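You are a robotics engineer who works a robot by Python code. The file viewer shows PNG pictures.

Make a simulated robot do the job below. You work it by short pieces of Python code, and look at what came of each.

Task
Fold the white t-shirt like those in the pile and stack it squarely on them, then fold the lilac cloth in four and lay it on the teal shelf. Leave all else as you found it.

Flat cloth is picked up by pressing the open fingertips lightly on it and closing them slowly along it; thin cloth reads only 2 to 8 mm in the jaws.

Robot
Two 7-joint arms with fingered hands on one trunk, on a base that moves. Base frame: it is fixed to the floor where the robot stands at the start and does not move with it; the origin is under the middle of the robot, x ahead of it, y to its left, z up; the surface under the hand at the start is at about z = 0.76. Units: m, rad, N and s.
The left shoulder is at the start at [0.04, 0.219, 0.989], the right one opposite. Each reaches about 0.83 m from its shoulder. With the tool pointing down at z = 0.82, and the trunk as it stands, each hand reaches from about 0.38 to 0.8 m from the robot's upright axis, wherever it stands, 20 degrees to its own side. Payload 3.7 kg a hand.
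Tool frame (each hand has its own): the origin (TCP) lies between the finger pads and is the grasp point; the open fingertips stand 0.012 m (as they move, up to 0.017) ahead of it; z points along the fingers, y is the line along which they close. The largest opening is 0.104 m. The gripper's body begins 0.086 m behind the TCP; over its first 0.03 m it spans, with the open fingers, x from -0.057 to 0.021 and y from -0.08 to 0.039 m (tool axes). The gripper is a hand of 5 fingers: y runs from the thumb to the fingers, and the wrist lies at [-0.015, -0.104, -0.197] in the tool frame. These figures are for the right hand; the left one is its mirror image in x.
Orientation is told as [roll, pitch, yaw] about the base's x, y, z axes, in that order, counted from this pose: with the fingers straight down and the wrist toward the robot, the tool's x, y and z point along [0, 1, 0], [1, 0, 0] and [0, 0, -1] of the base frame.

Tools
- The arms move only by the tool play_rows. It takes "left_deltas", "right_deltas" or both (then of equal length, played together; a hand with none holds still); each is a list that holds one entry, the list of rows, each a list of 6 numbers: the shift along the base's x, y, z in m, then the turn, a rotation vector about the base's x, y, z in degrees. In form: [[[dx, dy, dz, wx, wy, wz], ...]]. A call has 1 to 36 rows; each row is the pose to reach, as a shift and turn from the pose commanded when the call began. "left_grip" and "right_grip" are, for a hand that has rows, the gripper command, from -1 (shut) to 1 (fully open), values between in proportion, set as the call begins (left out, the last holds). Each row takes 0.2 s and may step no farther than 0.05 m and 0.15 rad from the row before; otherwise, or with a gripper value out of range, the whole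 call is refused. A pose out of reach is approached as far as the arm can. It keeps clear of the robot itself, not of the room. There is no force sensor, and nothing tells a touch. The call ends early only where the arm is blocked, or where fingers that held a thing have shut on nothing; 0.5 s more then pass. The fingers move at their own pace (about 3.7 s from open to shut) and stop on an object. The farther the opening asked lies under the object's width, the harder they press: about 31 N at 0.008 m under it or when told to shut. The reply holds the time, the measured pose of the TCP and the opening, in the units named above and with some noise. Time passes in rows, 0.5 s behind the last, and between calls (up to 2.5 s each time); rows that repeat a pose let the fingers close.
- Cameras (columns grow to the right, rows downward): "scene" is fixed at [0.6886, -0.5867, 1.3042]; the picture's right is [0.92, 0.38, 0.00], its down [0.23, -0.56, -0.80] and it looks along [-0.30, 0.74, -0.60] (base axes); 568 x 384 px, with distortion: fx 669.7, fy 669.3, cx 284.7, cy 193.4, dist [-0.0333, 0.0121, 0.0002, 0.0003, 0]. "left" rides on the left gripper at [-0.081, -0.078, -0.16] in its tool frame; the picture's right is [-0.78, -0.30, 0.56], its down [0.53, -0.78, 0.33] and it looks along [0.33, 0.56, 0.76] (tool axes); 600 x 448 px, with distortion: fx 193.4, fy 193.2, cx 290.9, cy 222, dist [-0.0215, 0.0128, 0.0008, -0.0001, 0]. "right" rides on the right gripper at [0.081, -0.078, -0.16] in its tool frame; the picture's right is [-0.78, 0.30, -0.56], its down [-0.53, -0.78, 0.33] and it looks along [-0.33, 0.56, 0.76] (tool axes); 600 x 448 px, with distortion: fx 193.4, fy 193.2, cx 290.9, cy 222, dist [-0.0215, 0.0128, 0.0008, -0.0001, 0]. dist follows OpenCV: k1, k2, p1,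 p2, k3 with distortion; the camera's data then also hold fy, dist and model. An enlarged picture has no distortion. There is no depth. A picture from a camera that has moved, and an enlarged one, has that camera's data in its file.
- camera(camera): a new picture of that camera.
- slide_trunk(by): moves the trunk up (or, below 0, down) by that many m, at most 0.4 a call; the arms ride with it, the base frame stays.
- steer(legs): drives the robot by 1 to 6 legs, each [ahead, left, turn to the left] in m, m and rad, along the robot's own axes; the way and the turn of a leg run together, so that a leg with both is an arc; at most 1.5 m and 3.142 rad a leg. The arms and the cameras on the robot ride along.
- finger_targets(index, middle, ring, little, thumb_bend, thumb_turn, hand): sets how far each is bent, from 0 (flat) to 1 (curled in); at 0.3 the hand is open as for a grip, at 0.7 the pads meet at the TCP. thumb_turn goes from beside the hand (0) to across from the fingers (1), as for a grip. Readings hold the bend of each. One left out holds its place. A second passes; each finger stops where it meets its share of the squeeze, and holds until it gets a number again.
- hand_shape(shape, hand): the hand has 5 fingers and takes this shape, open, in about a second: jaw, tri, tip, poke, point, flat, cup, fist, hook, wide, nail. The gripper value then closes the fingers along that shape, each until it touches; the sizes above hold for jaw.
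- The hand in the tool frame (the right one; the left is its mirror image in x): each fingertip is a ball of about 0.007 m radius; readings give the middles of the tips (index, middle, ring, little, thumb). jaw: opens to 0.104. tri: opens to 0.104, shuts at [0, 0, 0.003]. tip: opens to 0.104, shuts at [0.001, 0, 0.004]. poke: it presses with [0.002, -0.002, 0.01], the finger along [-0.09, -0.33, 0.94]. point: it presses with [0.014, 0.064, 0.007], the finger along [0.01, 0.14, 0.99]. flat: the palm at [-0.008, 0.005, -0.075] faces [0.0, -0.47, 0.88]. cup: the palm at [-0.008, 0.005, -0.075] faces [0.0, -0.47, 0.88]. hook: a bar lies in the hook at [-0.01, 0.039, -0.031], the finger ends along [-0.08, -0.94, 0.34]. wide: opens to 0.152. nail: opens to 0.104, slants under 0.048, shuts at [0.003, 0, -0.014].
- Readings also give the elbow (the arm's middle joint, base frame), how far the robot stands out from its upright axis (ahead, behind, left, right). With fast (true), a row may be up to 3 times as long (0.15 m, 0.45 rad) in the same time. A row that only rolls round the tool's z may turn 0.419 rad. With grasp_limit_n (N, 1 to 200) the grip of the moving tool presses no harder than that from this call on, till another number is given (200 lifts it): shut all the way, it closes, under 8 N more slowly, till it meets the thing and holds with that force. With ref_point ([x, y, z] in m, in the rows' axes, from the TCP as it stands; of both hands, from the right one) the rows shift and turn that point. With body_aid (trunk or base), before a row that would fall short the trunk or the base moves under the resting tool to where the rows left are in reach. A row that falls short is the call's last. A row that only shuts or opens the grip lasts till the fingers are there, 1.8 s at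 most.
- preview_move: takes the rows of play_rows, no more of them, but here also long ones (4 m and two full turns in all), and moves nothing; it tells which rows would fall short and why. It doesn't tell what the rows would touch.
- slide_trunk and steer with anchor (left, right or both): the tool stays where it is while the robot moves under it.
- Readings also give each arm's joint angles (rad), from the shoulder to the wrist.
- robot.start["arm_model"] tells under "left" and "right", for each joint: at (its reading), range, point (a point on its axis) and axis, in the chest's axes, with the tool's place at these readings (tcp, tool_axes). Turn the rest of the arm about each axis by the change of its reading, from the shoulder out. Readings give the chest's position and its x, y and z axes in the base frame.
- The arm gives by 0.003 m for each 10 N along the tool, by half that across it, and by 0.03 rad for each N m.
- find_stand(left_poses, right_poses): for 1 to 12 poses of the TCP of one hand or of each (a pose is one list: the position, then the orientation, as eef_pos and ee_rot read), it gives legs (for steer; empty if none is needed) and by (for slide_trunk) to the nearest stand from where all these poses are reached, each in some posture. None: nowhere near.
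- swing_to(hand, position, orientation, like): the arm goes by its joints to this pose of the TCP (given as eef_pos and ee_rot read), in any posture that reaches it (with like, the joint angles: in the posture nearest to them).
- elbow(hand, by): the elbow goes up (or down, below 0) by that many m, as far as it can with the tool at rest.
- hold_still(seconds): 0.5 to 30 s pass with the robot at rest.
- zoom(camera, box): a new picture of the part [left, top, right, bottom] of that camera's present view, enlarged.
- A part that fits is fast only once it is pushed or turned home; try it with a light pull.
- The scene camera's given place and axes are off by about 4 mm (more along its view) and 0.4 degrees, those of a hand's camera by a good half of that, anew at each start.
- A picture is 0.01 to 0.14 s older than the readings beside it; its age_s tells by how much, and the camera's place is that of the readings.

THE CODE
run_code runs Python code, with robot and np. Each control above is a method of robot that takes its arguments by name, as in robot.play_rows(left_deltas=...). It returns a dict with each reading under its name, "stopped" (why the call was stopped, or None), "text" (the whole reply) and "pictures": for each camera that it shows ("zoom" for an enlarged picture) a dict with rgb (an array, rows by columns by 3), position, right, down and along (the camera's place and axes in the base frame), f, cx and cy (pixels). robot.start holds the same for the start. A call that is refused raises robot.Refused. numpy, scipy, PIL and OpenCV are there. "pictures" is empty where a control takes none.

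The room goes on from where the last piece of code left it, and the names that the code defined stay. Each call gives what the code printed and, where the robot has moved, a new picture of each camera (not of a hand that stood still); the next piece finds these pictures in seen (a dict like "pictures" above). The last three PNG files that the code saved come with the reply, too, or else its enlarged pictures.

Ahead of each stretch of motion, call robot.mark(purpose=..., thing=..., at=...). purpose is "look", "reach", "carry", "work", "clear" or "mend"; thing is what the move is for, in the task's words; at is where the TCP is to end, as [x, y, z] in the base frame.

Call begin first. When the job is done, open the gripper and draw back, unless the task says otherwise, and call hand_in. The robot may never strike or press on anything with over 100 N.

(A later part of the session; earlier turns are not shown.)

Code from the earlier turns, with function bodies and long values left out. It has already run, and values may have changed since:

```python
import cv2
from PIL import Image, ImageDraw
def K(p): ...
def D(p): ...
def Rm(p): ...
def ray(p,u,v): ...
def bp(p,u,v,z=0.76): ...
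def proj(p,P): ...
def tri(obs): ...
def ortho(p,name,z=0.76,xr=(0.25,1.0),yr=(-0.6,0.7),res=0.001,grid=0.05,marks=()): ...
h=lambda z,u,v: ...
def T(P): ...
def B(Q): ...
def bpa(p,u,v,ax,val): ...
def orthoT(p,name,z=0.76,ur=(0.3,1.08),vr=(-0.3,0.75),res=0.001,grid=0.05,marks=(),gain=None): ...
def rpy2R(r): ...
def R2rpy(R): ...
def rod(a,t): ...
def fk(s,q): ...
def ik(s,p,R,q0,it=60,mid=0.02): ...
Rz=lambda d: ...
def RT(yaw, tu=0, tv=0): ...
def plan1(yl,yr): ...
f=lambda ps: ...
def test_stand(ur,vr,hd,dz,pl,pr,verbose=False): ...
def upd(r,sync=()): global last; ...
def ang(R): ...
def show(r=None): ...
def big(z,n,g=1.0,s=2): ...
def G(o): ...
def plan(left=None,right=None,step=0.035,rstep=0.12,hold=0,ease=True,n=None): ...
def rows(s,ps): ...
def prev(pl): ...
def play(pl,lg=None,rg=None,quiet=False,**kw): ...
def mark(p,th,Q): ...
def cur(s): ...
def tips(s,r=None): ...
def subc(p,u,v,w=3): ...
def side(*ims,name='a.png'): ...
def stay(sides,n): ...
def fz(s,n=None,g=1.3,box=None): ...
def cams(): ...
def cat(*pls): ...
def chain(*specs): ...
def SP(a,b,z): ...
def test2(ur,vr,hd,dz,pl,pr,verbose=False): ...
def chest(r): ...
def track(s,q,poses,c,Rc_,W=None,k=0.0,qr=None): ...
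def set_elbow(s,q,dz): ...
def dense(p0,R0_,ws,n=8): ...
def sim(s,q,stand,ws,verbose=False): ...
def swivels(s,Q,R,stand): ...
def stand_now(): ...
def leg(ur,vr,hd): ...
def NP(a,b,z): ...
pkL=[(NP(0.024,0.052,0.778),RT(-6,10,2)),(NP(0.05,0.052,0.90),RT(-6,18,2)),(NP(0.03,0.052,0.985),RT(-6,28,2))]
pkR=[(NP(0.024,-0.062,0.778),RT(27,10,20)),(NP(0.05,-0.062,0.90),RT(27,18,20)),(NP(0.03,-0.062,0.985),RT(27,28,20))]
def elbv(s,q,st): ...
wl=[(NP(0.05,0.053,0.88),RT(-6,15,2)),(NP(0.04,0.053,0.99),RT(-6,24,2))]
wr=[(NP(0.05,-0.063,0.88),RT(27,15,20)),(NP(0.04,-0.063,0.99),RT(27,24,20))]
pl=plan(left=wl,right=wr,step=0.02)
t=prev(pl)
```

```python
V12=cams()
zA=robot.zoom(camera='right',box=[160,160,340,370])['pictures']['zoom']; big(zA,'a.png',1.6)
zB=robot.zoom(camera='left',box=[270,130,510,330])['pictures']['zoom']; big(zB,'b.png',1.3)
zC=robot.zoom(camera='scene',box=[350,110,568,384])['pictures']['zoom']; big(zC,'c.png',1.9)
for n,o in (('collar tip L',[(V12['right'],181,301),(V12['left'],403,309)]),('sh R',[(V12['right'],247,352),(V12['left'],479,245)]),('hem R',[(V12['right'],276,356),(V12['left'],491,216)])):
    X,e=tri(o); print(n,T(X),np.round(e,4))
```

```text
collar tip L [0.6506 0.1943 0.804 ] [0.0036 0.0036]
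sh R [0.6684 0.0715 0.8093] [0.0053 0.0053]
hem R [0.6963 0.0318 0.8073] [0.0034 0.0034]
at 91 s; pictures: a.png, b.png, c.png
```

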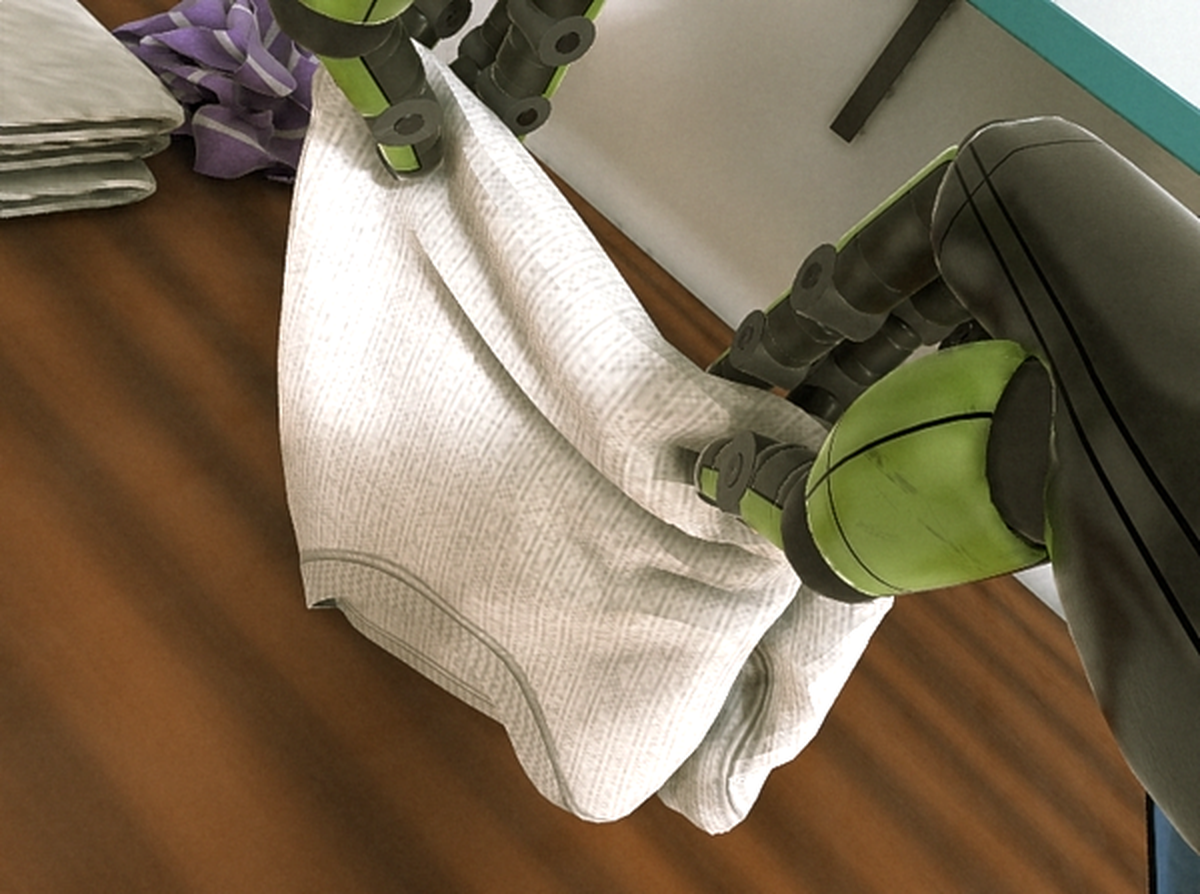

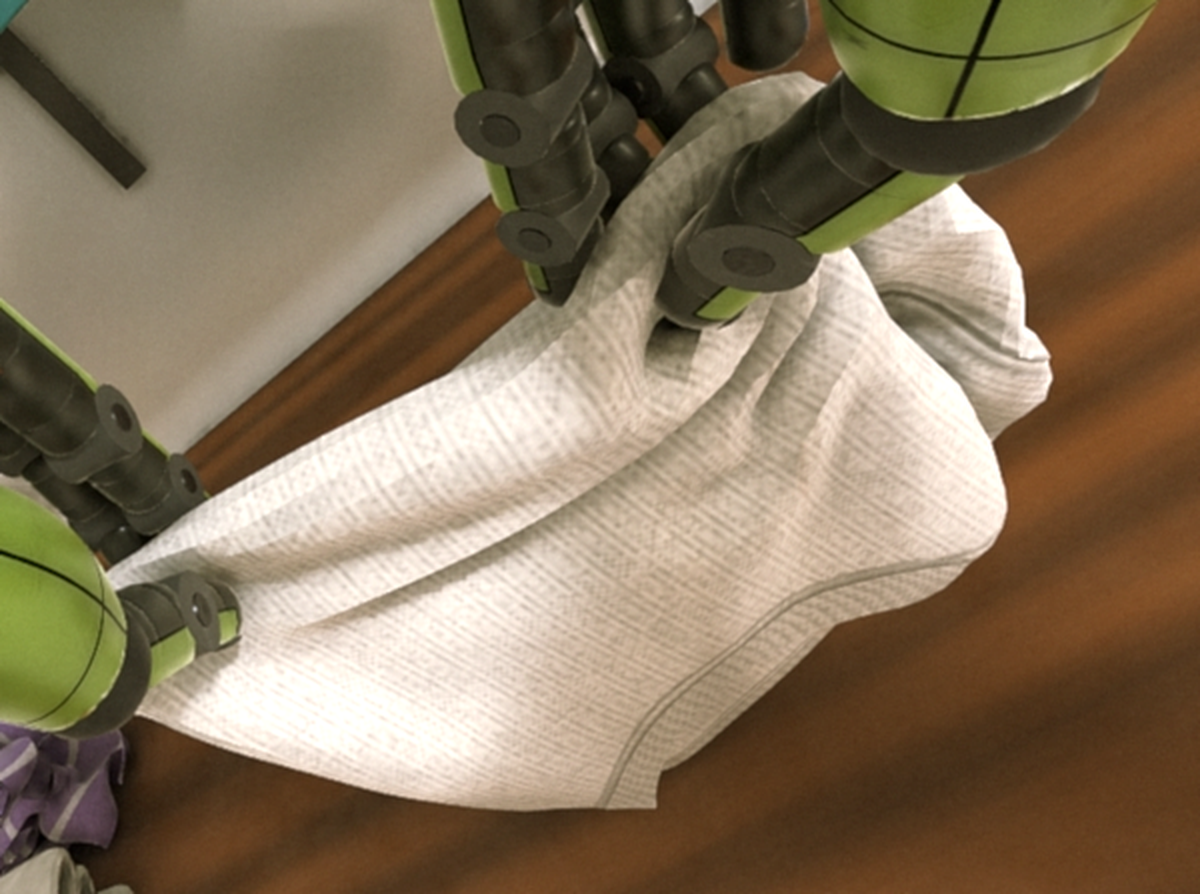

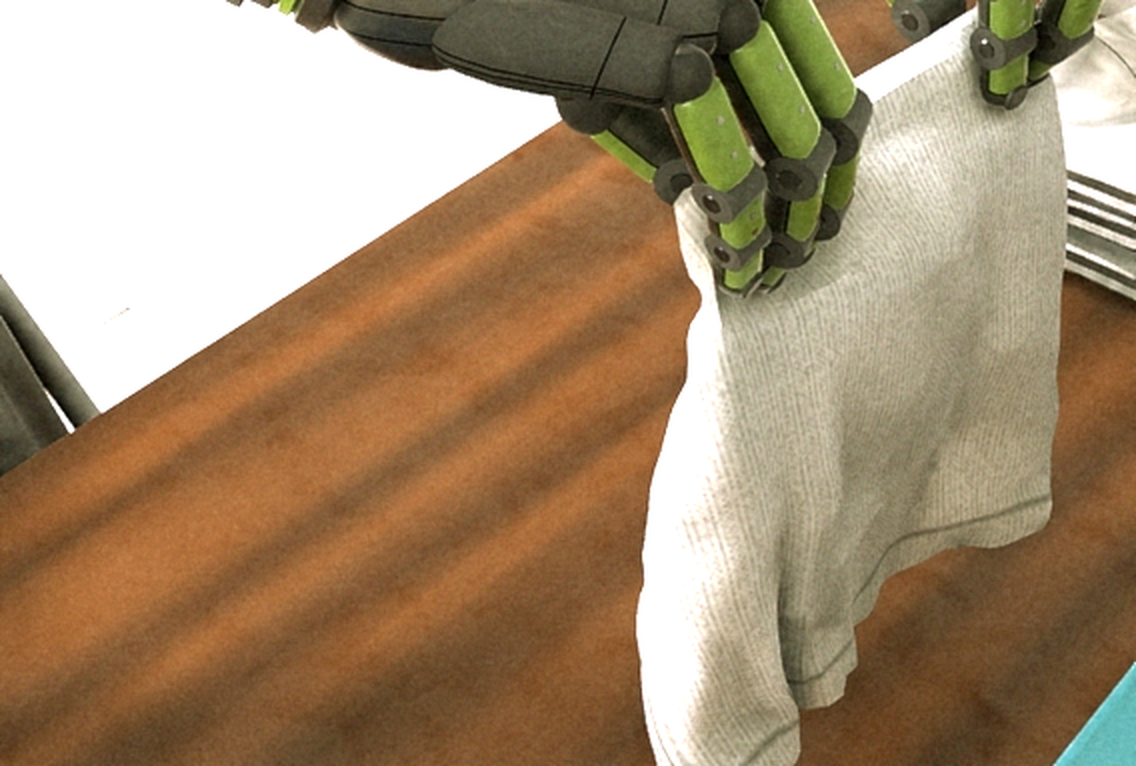

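```python
for n,o in (('stitch L',[h(zA,303,558),h(zB,605,805)]),('tip L',[h(zA,308,607),h(zB,657,806)]),('stitch R',[h(zA,572,812),h(zB,985,552)]),('notch',[h(zA,505,725),h(zB,835,624)]),('notchL',[h(zA,338,600),h(zB,661,772)]),('hem seam end',[h(zA,725,828),h(zB,1048,355)]),('seam top',[h(zA,757,650),h(zB,885,292)])):
    X,e=tri(o); print(n,T(X),np.round(e,4))
for uu in (0.66,0.68,0.70):
    print(uu,[bpa(*h(zC,*q),0,uu)[1:] for q in ((1050,520),(980,547),(885,580),(845,695),(800,750),(640,600))])
```

```text
stitch L [0.6575 0.2087 0.8052] [0.0025 0.0025]
tip L [0.6591 0.1983 0.7852] [0.0029 0.0029]
stitch R [0.6744 0.0762 0.7906] [0.0026 0.0026]
notch [0.6926 0.1169 0.7668] [0.0014 0.0014]
notchL [0.6592 0.189  0.8015] [0.003 0.003]
hem seam end [0.6951 0.0306 0.8192] [0.0049 0.0049]
seam top [0.6776 0.0691 0.9037] [0.0017 0.0017]
0.66 [array([0.4228, 0.6391]), array([0.3339, 0.6873]), array([0.2344, 0.7437]), array([0.224 , 0.6817]), array([0.1921, 0.6751]), array([0.05  , 0.8797])]
0.68 [array([0.3516, 0.706 ]), array([0.2717, 0.7494]), array([0.1822, 0.8001]), array([0.1728, 0.7444]), array([0.1441, 0.7384]), array([0.0163, 0.9224])]
0.7 [array([0.2804, 0.7729]), array([0.2094, 0.8115]), array([0.13  , 0.8565]), array([0.1216, 0.807 ]), array([0.0962, 0.8017]), array([-0.0173,  0.9651])]
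at 91 s; pictures: none, as the robot has not moved
```

```python
def orthoU(p,u,vr=(0.0,0.3),zr=(0.75,1.04),res=0.0005,gain=1.3):
    zs=np.arange(zr[1],zr[0],-res); vs=np.arange(vr[1],vr[0],-res)
    Z,V=np.meshgrid(zs,vs,indexing='ij')
    uv=proj(p,B(np.stack([np.full(Z.size,u),V.ravel(),Z.ravel()],1))).astype(np.float32)
    im=cv2.remap(p['rgb'],uv[:,0].reshape(Z.shape),uv[:,1].reshape(Z.shape),cv2.INTER_CUBIC)
    I=Image.fromarray((im*gain).clip(0,255).astype(np.uint8)); dr=ImageDraw.Draw(I,'RGBA')
    for x in np.arange(np.ceil(zr[0]/.05)*.05,zr[1],.05):
        r=(zr[1]-x)/res; dr.line([(0,r),(I.width,r)],fill=(0,255,255,60)); dr.text((2,r-11),f'{x:.2f}',fill=(255,255,0,255))
    for y in np.arange(np.ceil(vr[0]/.05)*.05,vr[1],.05):
        c=(vr[1]-y)/res; dr.line([(c,0),(c,I.height)],fill=(0,255,255,60)); dr.text((c+2,2),f'{y:.2f}',fill=(255,255,0,255))
    return I
side(orthoU(zA,0.655,gain=1.5),orthoU(zB,0.655))
print(T(zA['position']),T(zB['position']))
```

```text
[0.4783 0.1003 1.0967] [0.5114 0.1504 1.0984]
at 91 s; pictures: a.png
```

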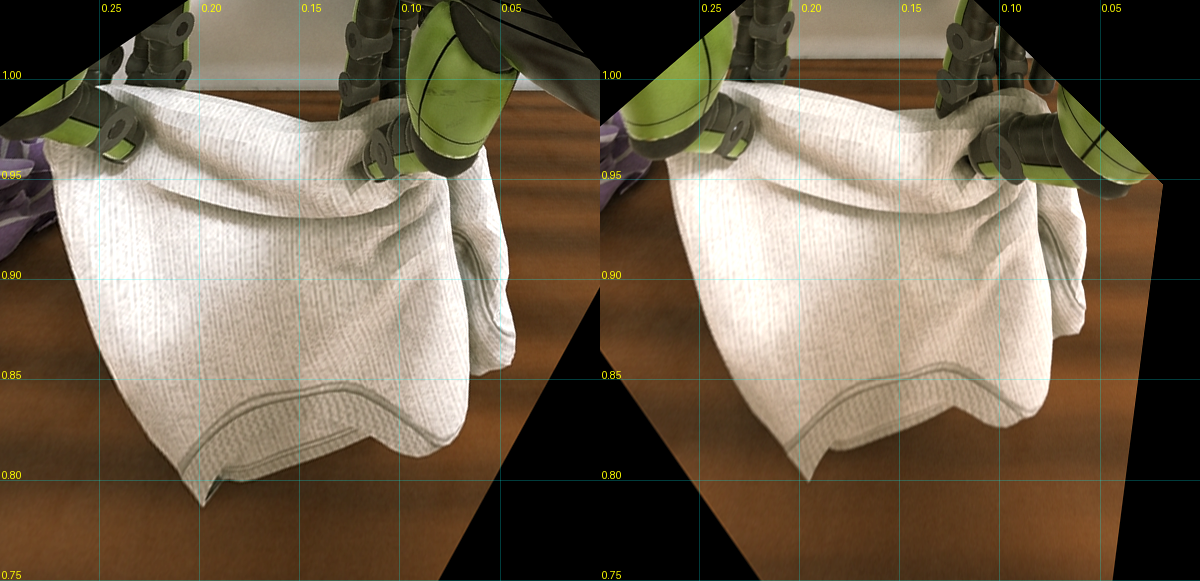

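```python
mark('carry','white t-shirt',[0.54,0.47,1.05])
upd(robot.slide_trunk(by=0.075),('left','right'))
upd(robot.elbow(hand='left',by=-0.09),('left',)); show()
st=(0.14,0.15,22,last['chest position'][2])
plL=[([0.535,0.586,1.065],RT(0,26,2)),([0.65,0.586,0.95],RT(0,18,2)),([0.745,0.586,0.85],RT(0,8,2))]
plR=[([0.535,0.468,1.047],RT(33,26,20)),([0.64,0.468,0.94],RT(33,18,20)),([0.727,0.468,0.85],RT(33,8,20))]
print(elbv('left',last['left_joint angles'],st),sim('left',last['left_joint angles'],st,plL)[1],sim('right',last['right_joint angles'],st,plR)[1])
if elbv('left',last['left_joint angles'],st)[0][1]<0.55:
    upd(robot.steer(legs=[leg(*st[:3])]),('left','right')); show(); print(stand_now())
    print(sim('left',last['left_joint angles'],stand_now()+(st[3],),plL,True)[1])
    prev(plan(left=plL,right=plR))
```

```text
t 93.6 stopped None robot [0.1129, 0.0935, -0.362] chest [0.117, 0.0918, 1.185]
  left [0.6537 0.2264 1.0647] cmd [0.6537 0.2264 1.0647] yaw -7 z [ 0.41  0.04 -0.91] open 0.0 q [0.764, 0.014, -0.391, 1.908, -0.044, -1.604, 0.25] elb [0.34 0.35 0.97]
  right [0.6412 0.1108 1.0652] cmd [0.6407 0.1114 1.0638] yaw 25 z [ 0.4   0.33 -0.86] open 0.0 q [0.935, 0.49, -0.763, 1.939, 0.559, -1.108, 0.641] elb [ 0.36 -0.22  1.03]
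(array([0.31, 0.45, 0.97]), array([0.65, 0.45, 1.07]), array([ 0.27,  0.22, -0.22])) l: err 0.000 mg 0.41(j6) elb vmax 0.54 zmin 0.94 r: err 0.000 mg 0.29(j2) elb vmax 0.11 zmin 0.99
t 95.9 stopped None robot [0.1894, 0.0873, 0.001] chest [0.1906, 0.0853, 1.1852]
  left [0.6526 0.4474 1.0651] cmd [0.6526 0.4474 1.0651] yaw 14 z [ 0.37  0.18 -0.91] open 0.0 q [0.766, 0.016, -0.393, 1.908, -0.042, -1.604, 0.251] elb [0.31 0.45 0.97]
  right [0.6816 0.3353 1.0654] cmd [0.6816 0.3353 1.0654] yaw 46 z [ 0.25  0.45 -0.86] open 0.0 q [0.935, 0.49, -0.763, 1.939, 0.559, -1.108, 0.641] elb [ 0.53 -0.07  1.03]
(np.float64(0.14264014451505938), np.float64(0.15214282491370726), np.float64(22.157295779513085))
   [ 0.56  0.38  0.15  2.08  0.72 -1.56 -0.15] [0.21 0.55 0.95] [0.35 0.6  1.2 ] 0.0
   [ 0.64  0.24 -0.07  1.57  0.53 -1.26 -0.27] [0.25 0.52 0.95] [0.49 0.59 1.11] 0.0
   [ 0.97  0.09 -0.18  0.71  0.46 -0.92 -0.42] [0.34 0.49 1.02] [0.61 0.59 1.03] 0.0
l: err 0.000 mg 0.40(j6) elb vmax 0.55 zmin 0.94
PREVIEW 18 rows: every row is in reach
left fingertips at the last pose, as now bent (base frame): [[0.915, 0.254, 0.846], [0.919, 0.271, 0.846], [0.922, 0.289, 0.85], [0.926, 0.303, 0.864], [0.899, 0.267, 0.845]]
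right fingertips at the last pose, as now bent (base frame): [[0.858, 0.17, 0.849], [0.859, 0.151, 0.844], [0.856, 0.134, 0.845], [0.857, 0.118, 0.853], [0.839, 0.162, 0.844]]
at 96 s; pictures: scene, right, left
```

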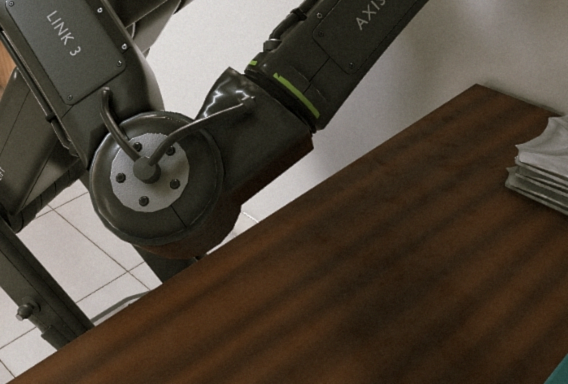

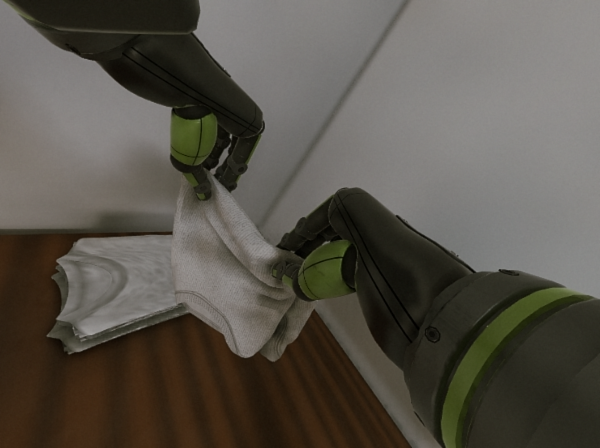

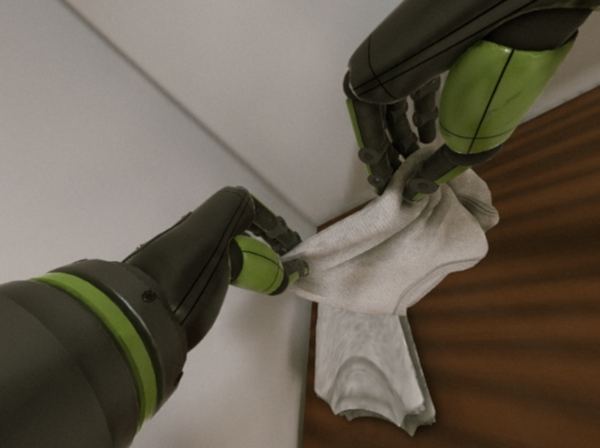

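```python
V13=cams()
kw6=dict(ur=(0.48,0.82),vr=(0.40,0.72),res=0.0007,z=0.812,gain=1.4,grid=0.025)
side(*[orthoT(V13[c],None,**kw6) for c in ('scene','right','left')],name='b.png')
wl=[([0.56,0.53,1.062],RT(5,24,4)),([0.505,0.588,1.045],RT(0,22,2))]
wr=[([0.57,0.413,1.052],RT(37,22,21)),([0.505,0.47,1.028],RT(33,22,20))]
stB=stand_now()+(1.185,)
print(sim('left',last['left_joint angles'],stB,wl+plL[1:],True)[1],sim('right',last['right_joint angles'],stB,wr+plR[1:])[1])
pl=plan(left=wl,right=wr,step=0.02)
t=prev(pl)
```

```text
[ 0.6   0.26 -0.04  2.15  0.45 -1.63  0.02] [0.24 0.52 0.94] [0.38 0.52 1.2 ] 0.0
   [ 0.49  0.4   0.2   2.14  0.75 -1.64 -0.15] [0.19 0.55 0.94] [0.33 0.6  1.19] 0.0
   [ 0.64  0.23 -0.06  1.57  0.52 -1.27 -0.29] [0.26 0.51 0.95] [0.49 0.59 1.11] 0.0
   [ 0.97  0.08 -0.17  0.71  0.45 -0.92 -0.43] [0.34 0.49 1.02] [0.61 0.59 1.03] 0.0
l: err 0.000 mg 0.36(j4) elb vmax 0.55 zmin 0.94 r: err 0.000 mg 0.27(j2) elb vmax 0.11 zmin 0.99
PREVIEW 13 rows: every row is in reach
left fingertips at the last pose, as now bent (base frame): [[0.694, 0.346, 1.043], [0.698, 0.362, 1.043], [0.7, 0.381, 1.045], [0.702, 0.396, 1.058], [0.679, 0.358, 1.038]]
right fingertips at the last pose, as now bent (base frame): [[0.653, 0.255, 1.028], [0.655, 0.235, 1.025], [0.651, 0.219, 1.027], [0.649, 0.204, 1.036], [0.636, 0.247, 1.02]]
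at 99 s; pictures: scene, b.png
```

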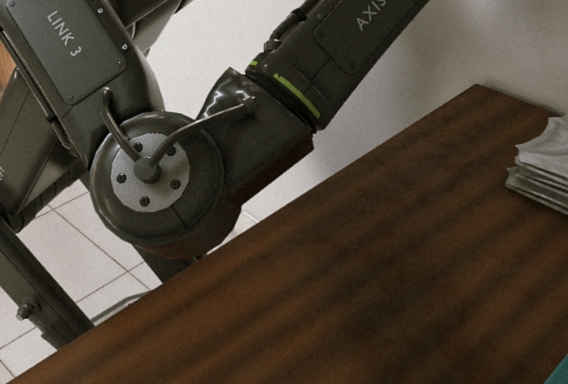

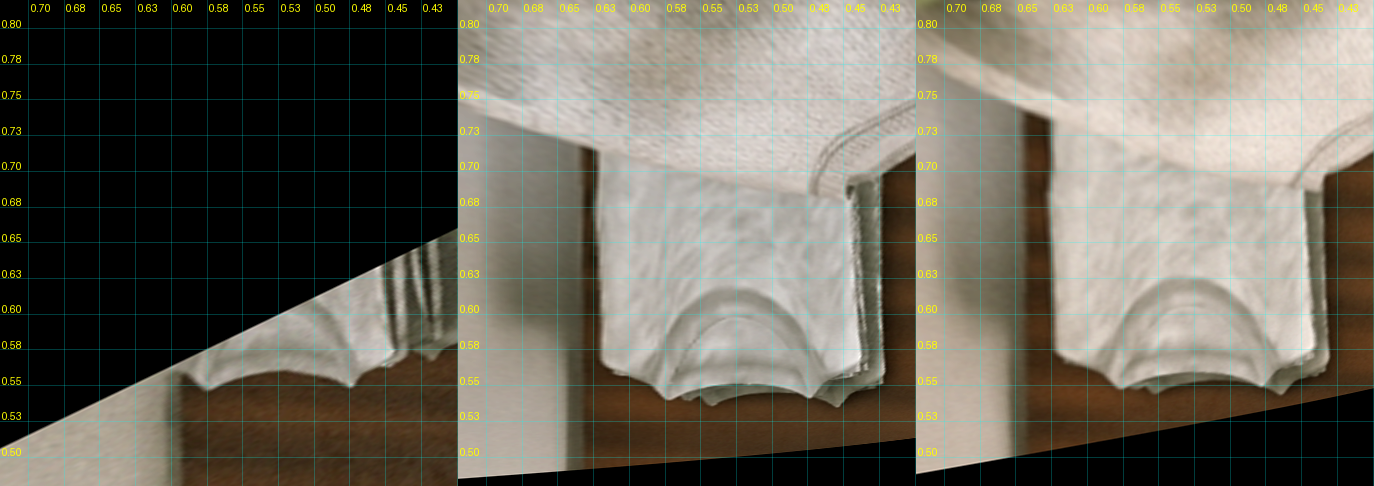

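```python
mark('carry','white t-shirt',wr[-1][0]); play(pl)
V14=cams()
side(*[orthoU(V14[c],0.515,vr=(0.38,0.68),zr=(0.78,1.08),res=0.0006,gain=1.5) for c in ('scene','right','left')])
zC=robot.zoom(camera='scene',box=[380,0,568,200])['pictures']['zoom']; big(zC,'c.png',1.6)
```

```text
t 101.8 stopped None robot [0.1895, 0.0872, 0.001] chest [0.1898, 0.0882, 1.1848]
  left [0.5044 0.5887 1.0444] cmd [0.505 0.588 1.045] yaw -1 z [ 0.37  0.03 -0.93] open 0.0 q [0.463, 0.548, 0.126, 2.145, 0.834, -1.527, -0.044] elb [0.16 0.58 0.95]
  right [0.5039 0.4718 1.0287] cmd [0.505 0.47  1.028] yaw 31 z [ 0.37  0.33 -0.87] open 0.0 q [1.037, -0.098, -1.278, 1.866, -0.073, -1.712, 1.234] elb [0.5  0.11 1.03]
at 103 s; pictures: scene, right, left, a.png, c.png
```

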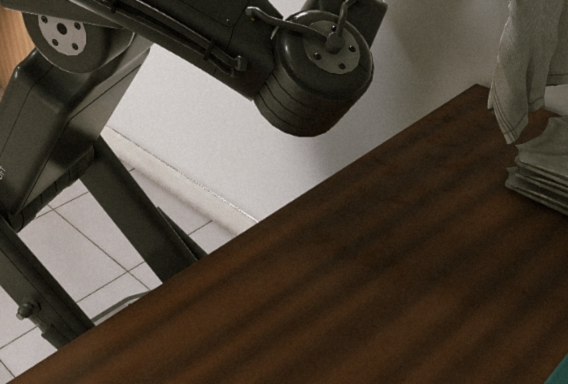

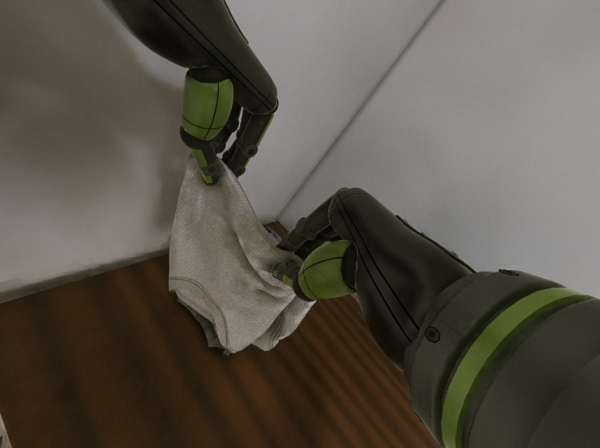

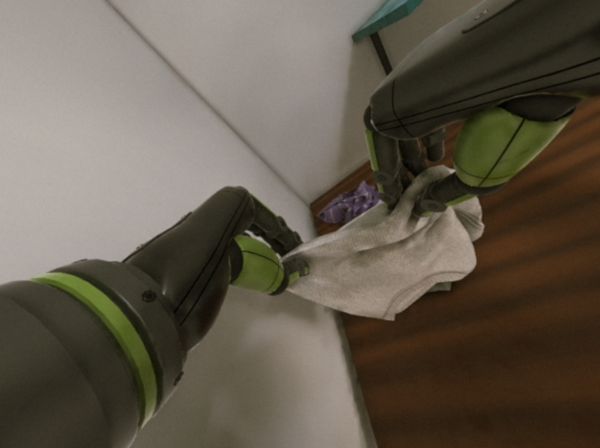

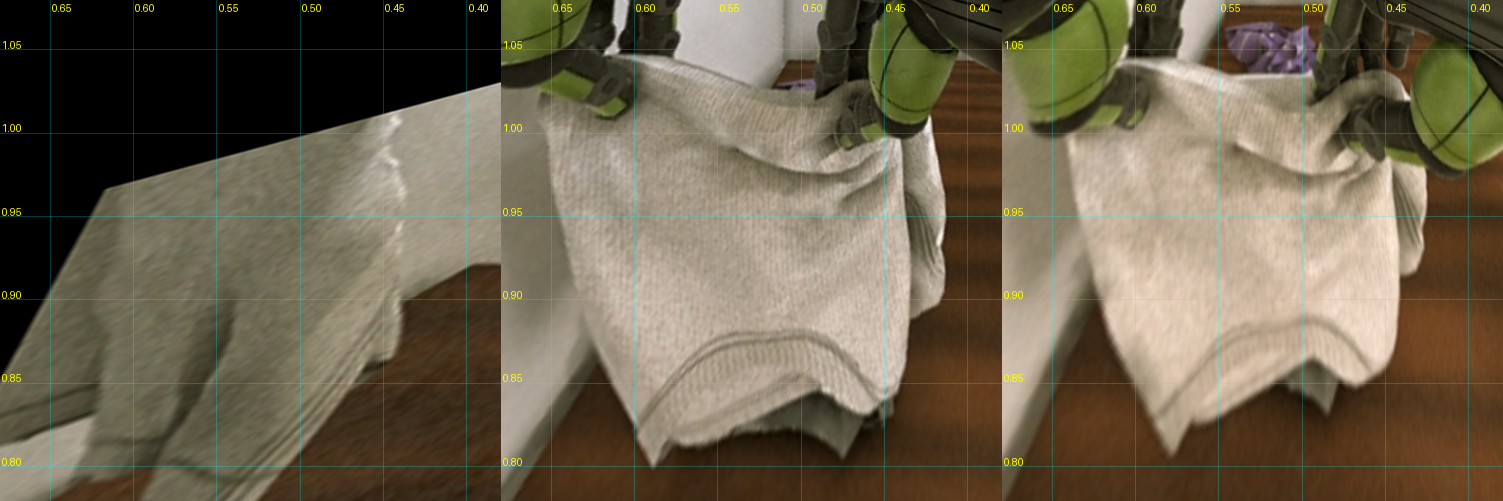

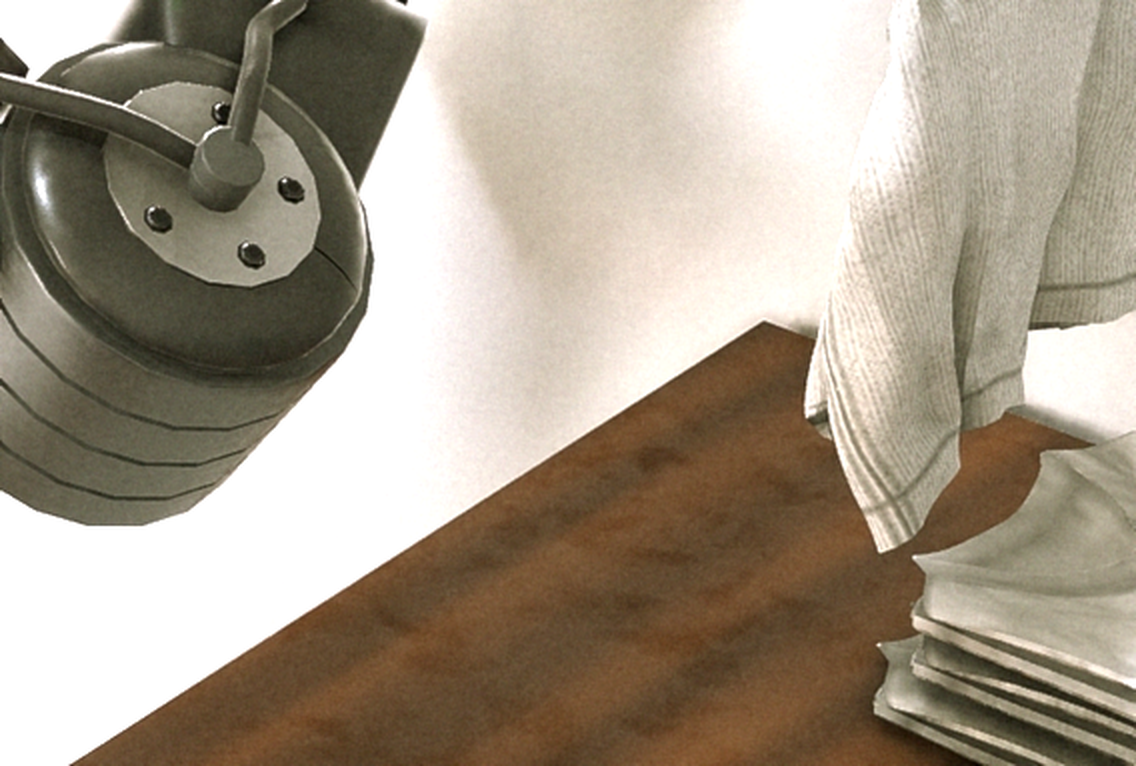

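```python
wl=[([0.485,0.589,1.005],RT(0,12,2)),([0.56,0.589,0.982],RT(0,14,2)),([0.65,0.589,0.915],RT(0,12,2)),([0.722,0.589,0.858],RT(0,8,2))]
wr=[([0.485,0.471,0.988],RT(33,15,20)),([0.556,0.471,0.966],RT(33,14,20)),([0.641,0.471,0.905],RT(33,12,20)),([0.708,0.471,0.856],RT(33,8,20))]
print(sim('left',last['left_joint angles'],stB,wl,True)[1],sim('right',last['right_joint angles'],stB,wr,True)[1])
pl=plan(left=wl,right=wr,step=0.016)
t=prev(pl)
if 'every row' in t:
    mark('carry','white t-shirt',wr[-1][0]); play(pl)
    V15=cams()
    kw6['z']=0.825
    side(*[orthoT(V15[c],None,**kw6) for c in ('scene','right','left')],name='b.png')
    zC=robot.zoom(camera='scene',box=[440,70,568,230])['pictures']['zoom']; big(zC,'c.png',1.6)
```

```text
[ 0.44  0.58  0.07  2.11  0.83 -1.62 -0.03] [0.15 0.58 0.95] [0.34 0.6  1.18] 0.0
   [ 0.55  0.48 -0.08  1.89  0.69 -1.46 -0.09] [0.19 0.57 0.95] [0.41 0.6  1.15] 0.0
   [ 0.68  0.33 -0.22  1.47  0.58 -1.22 -0.19] [0.25 0.54 0.96] [0.51 0.6  1.09] 0.0
   [ 0.89  0.18 -0.3   0.92  0.54 -1.   -0.32] [0.31 0.51 1.  ] [0.59 0.6  1.04] 0.0
   [ 0.95 -0.08 -1.28  1.86 -0.04 -1.66  1.28] [0.48 0.1  1.01] [0.36 0.34 1.12] 0.0
   [ 0.96  0.03 -1.22  1.74  0.04 -1.44  1.24] [0.5  0.07 1.01] [0.44 0.34 1.1 ] 0.0
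   [ 0.95  0.1  -1.2   1.46  0.1  -1.09  1.19] [0.51 0.05 1.01] [0.53 0.34 1.05] 0.0
   [ 0.98  0.07 -1.18  1.11  0.25 -0.79  1.08] [0.51 0.06 1.02] [0.6  0.34 1.  ] 0.0
l: err 0.000 mg 0.37(j4) elb vmax 0.58 zmin 0.95 r: err 0.000 mg 0.30(j6) elb vmax 0.11 zmin 1.01
PREVIEW 22 rows: every row is in reach
left fingertips at the last pose, as now bent (base frame): [[0.894, 0.266, 0.854], [0.899, 0.282, 0.854], [0.901, 0.3, 0.858], [0.906, 0.314, 0.872], [0.879, 0.278, 0.853]]
right fingertips at the last pose, as now bent (base frame): [[0.841, 0.18, 0.855], [0.843, 0.161, 0.85], [0.84, 0.144, 0.851], [0.841, 0.128, 0.859], [0.823, 0.171, 0.85]]
t 108.3 stopped None robot [0.1895, 0.0872, 0.003] chest [0.1911, 0.0869, 1.1855]
  left [0.7212 0.5898 0.8575] cmd [0.722 0.589 0.858] yaw -0 z [ 0.14  0.03 -0.99] open 0.0 q [0.881, 0.195, -0.307, 0.944, 0.552, -1.007, -0.309] elb [0.31 0.52 1.  ]
  right [0.7064 0.4727 0.8567] cmd [0.708 0.471 0.856] yaw 31 z [ 0.14  0.34 -0.93] open 0.0 q [1.075, 0.098, -1.349, 1.122, 0.3, -0.775, 1.229] elb [0.53 0.06 1.04]
at 108 s; pictures: scene, right, left, b.png, c.png
```

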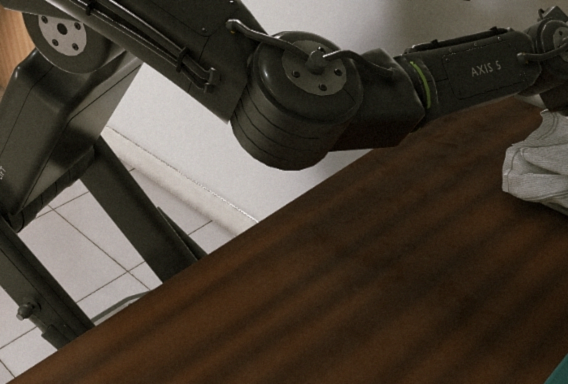

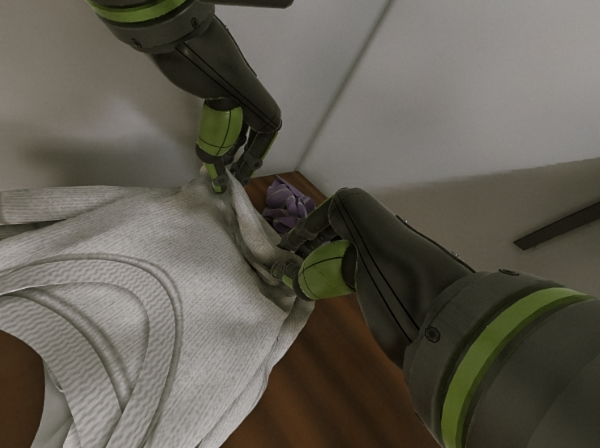

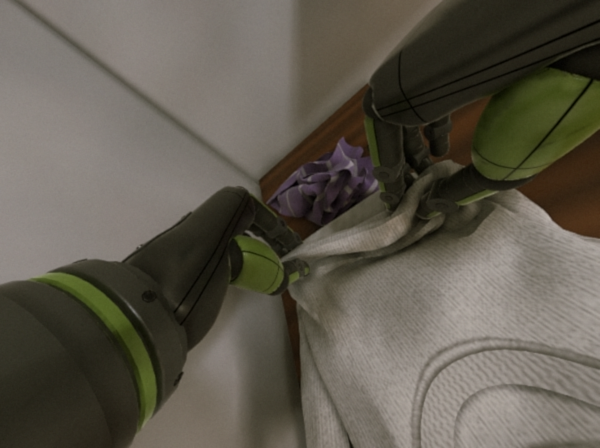

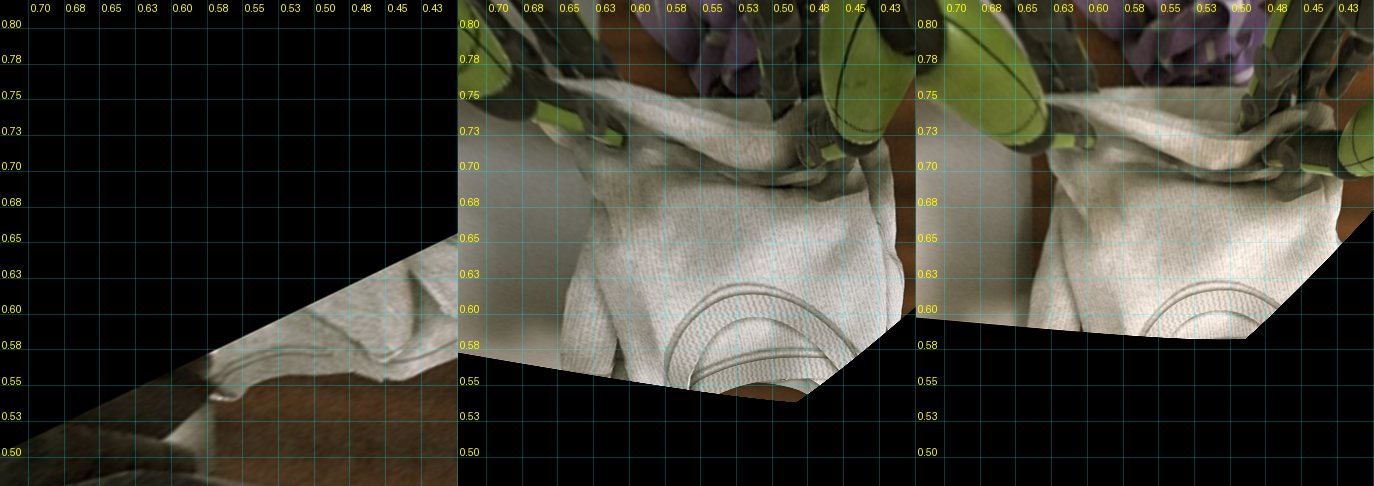

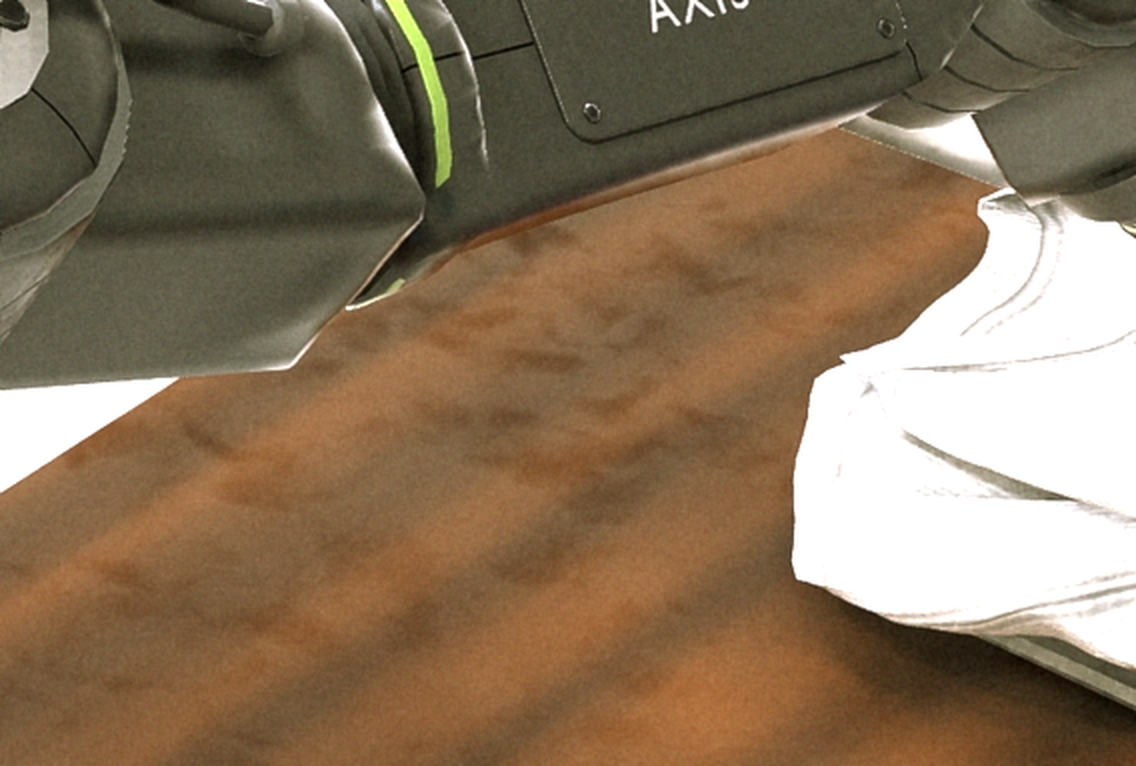

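```python
zC=robot.zoom(camera='scene',box=[478,95,568,225])['pictures']['zoom']; big(zC,'c.png',0.95)
zA=robot.zoom(camera='right',box=[0,150,340,448])['pictures']['zoom']; big(zA,'a.png',1.5)
zB=robot.zoom(camera='left',box=[270,140,600,448])['pictures']['zoom']; big(zB,'b.png',1.3)
print(T(zA['position']),T(zB['position']))
```

```text
[0.576  0.4441 0.9988] [0.6225 0.5046 1.0019]
at 108 s; pictures: c.png, a.png, b.png
```

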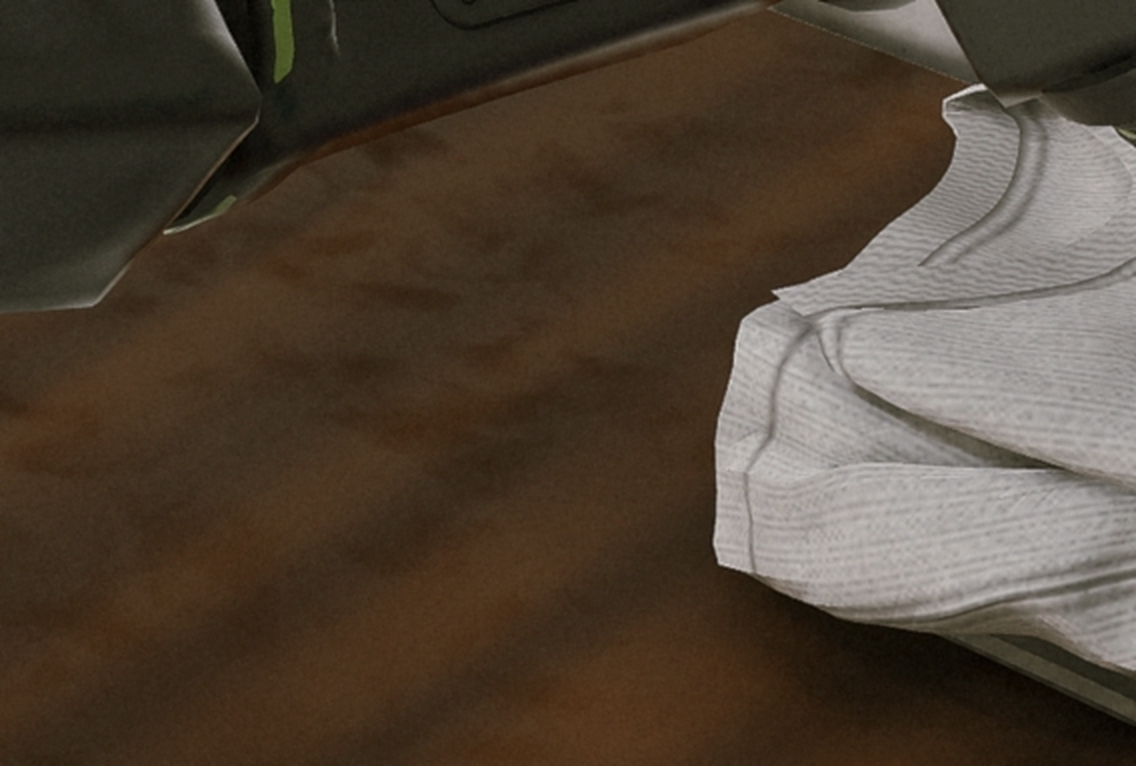

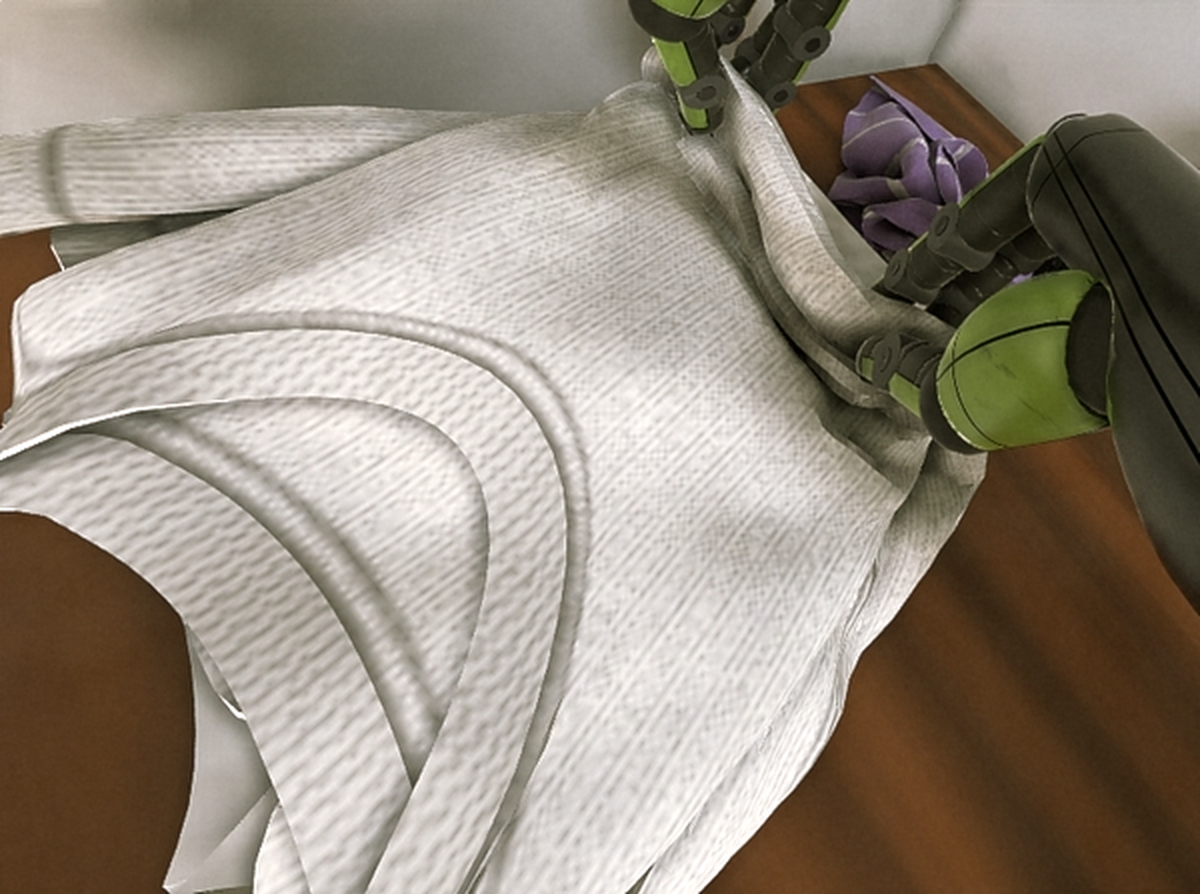

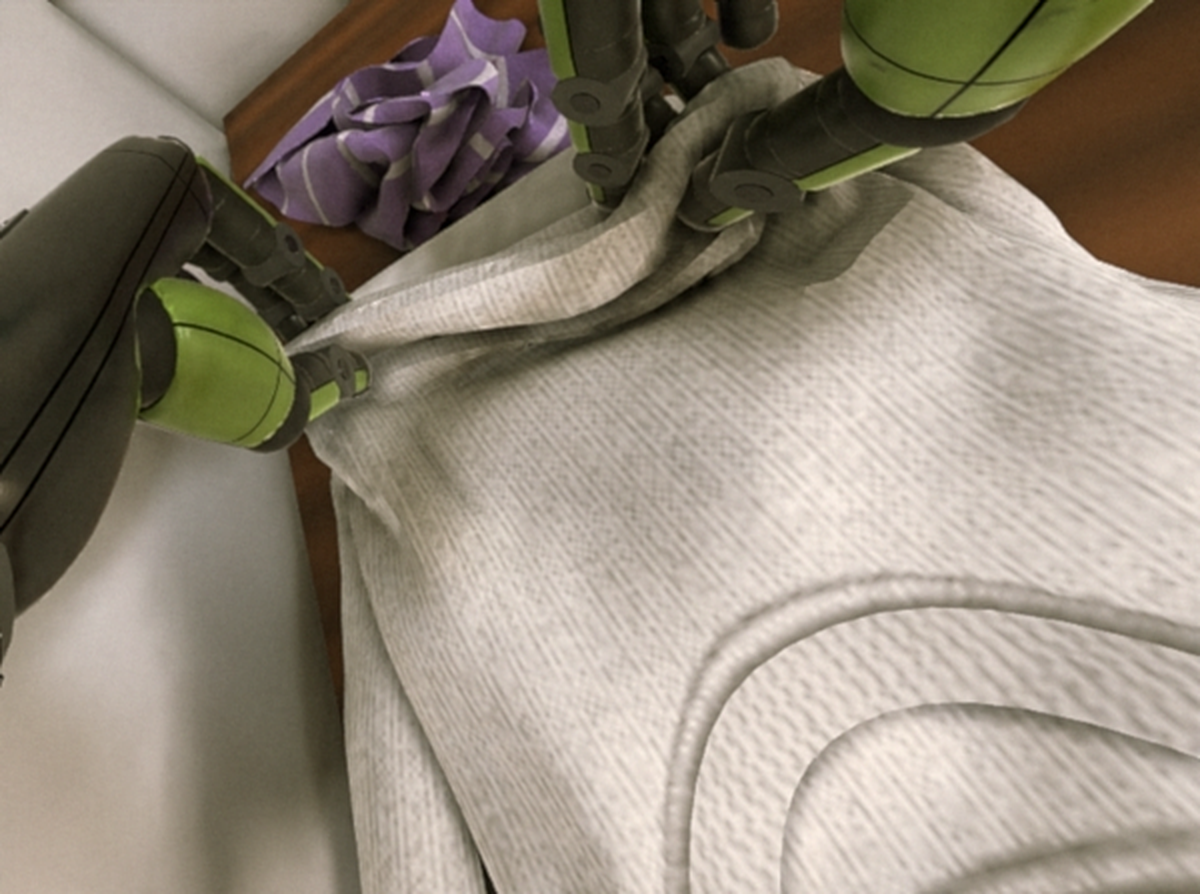

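```python
pl1=plan(left=[([0.728,0.589,0.845],RT(0,5,2))],right=[([0.718,0.473,0.848],RT(31,4,18))],n=2,ease=False)
mark('carry','white t-shirt',[0.718,0.473,0.848]); play(pl1)
pl=chain(dict(left=[([0.740,0.589,0.846],RT(0,8,2))],right=[([0.729,0.477,0.849],RT(29,7,17))],n=5,ease=False),
         dict(left=[([0.782,0.589,0.851],RT(0,19,2))],right=[([0.775,0.478,0.853],RT(25,15,16))],n=5,ease=False),
         dict(left=[([0.78,0.589,0.885],RT(0,22,2)),([0.66,0.585,0.95],RT(0,25,2))],right=[([0.772,0.47,0.89],RT(27,18,17)),([0.62,0.38,0.94],RT(45,15,25))],step=0.03))
t=prev(pl)
if 'every row' in t:
    mark('clear','white t-shirt',[0.62,0.38,0.94]); play(pl,lg=G(0.036),rg=G(0.036))
    V16=cams()
    kw6=dict(ur=(0.48,0.82),vr=(0.36,0.70),res=0.0007,z=0.828,gain=1.4,grid=0.025)
    side(*[orthoT(V16[c],None,**kw6) for c in ('scene','right','left')],name='b.png')
```

```text
t 109.0 stopped None robot [0.1895, 0.0872, 0.003] chest [0.1899, 0.0868, 1.1853]
  left [0.7271 0.5898 0.8468] cmd [0.728 0.589 0.845] yaw -0 z [ 0.09  0.03 -1.  ] open 0.0 q [0.941, 0.166, -0.318, 0.808, 0.552, -0.986, -0.339] elb [0.32 0.51 1.02]
  right [0.7163 0.4743 0.85  ] cmd [0.718 0.473 0.848] yaw 30 z [ 0.07  0.31 -0.95] open 0.0 q [1.11, 0.049, -1.342, 0.991, 0.457, -0.759, 1.133] elb [0.52 0.07 1.05]
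PREVIEW 19 rows: every row is in reach
left fingertips at the last pose, as now bent (base frame): [[0.836, 0.285, 0.948], [0.841, 0.301, 0.948], [0.842, 0.32, 0.951], [0.844, 0.335, 0.963], [0.822, 0.297, 0.942]]
right fingertips at the last pose, as now bent (base frame): [[0.724, 0.131, 0.94], [0.729, 0.111, 0.937], [0.728, 0.094, 0.938], [0.731, 0.079, 0.946], [0.708, 0.119, 0.932]]
t 113.4 stopped None robot [0.1895, 0.0872, 0.001] chest [0.1903, 0.0868, 1.1847]
  left [0.6595 0.5862 0.9499] cmd [0.66  0.585 0.95 ] yaw -0 z [ 0.42  0.03 -0.91] open 0.0371 q [0.604, 0.386, -0.206, 1.592, 0.642, -1.026, -0.168] elb [0.22 0.54 0.95]
  right [0.619  0.3805 0.9405] cmd [0.62 0.38 0.94] yaw 43 z [ 0.25  0.42 -0.87] open 0.0364 q [1.103, 0.508, -1.438, 1.925, 0.134, -0.99, 1.335] elb [ 0.55 -0.07  1.06]
at 113 s; pictures: scene, right, left, b.png
```

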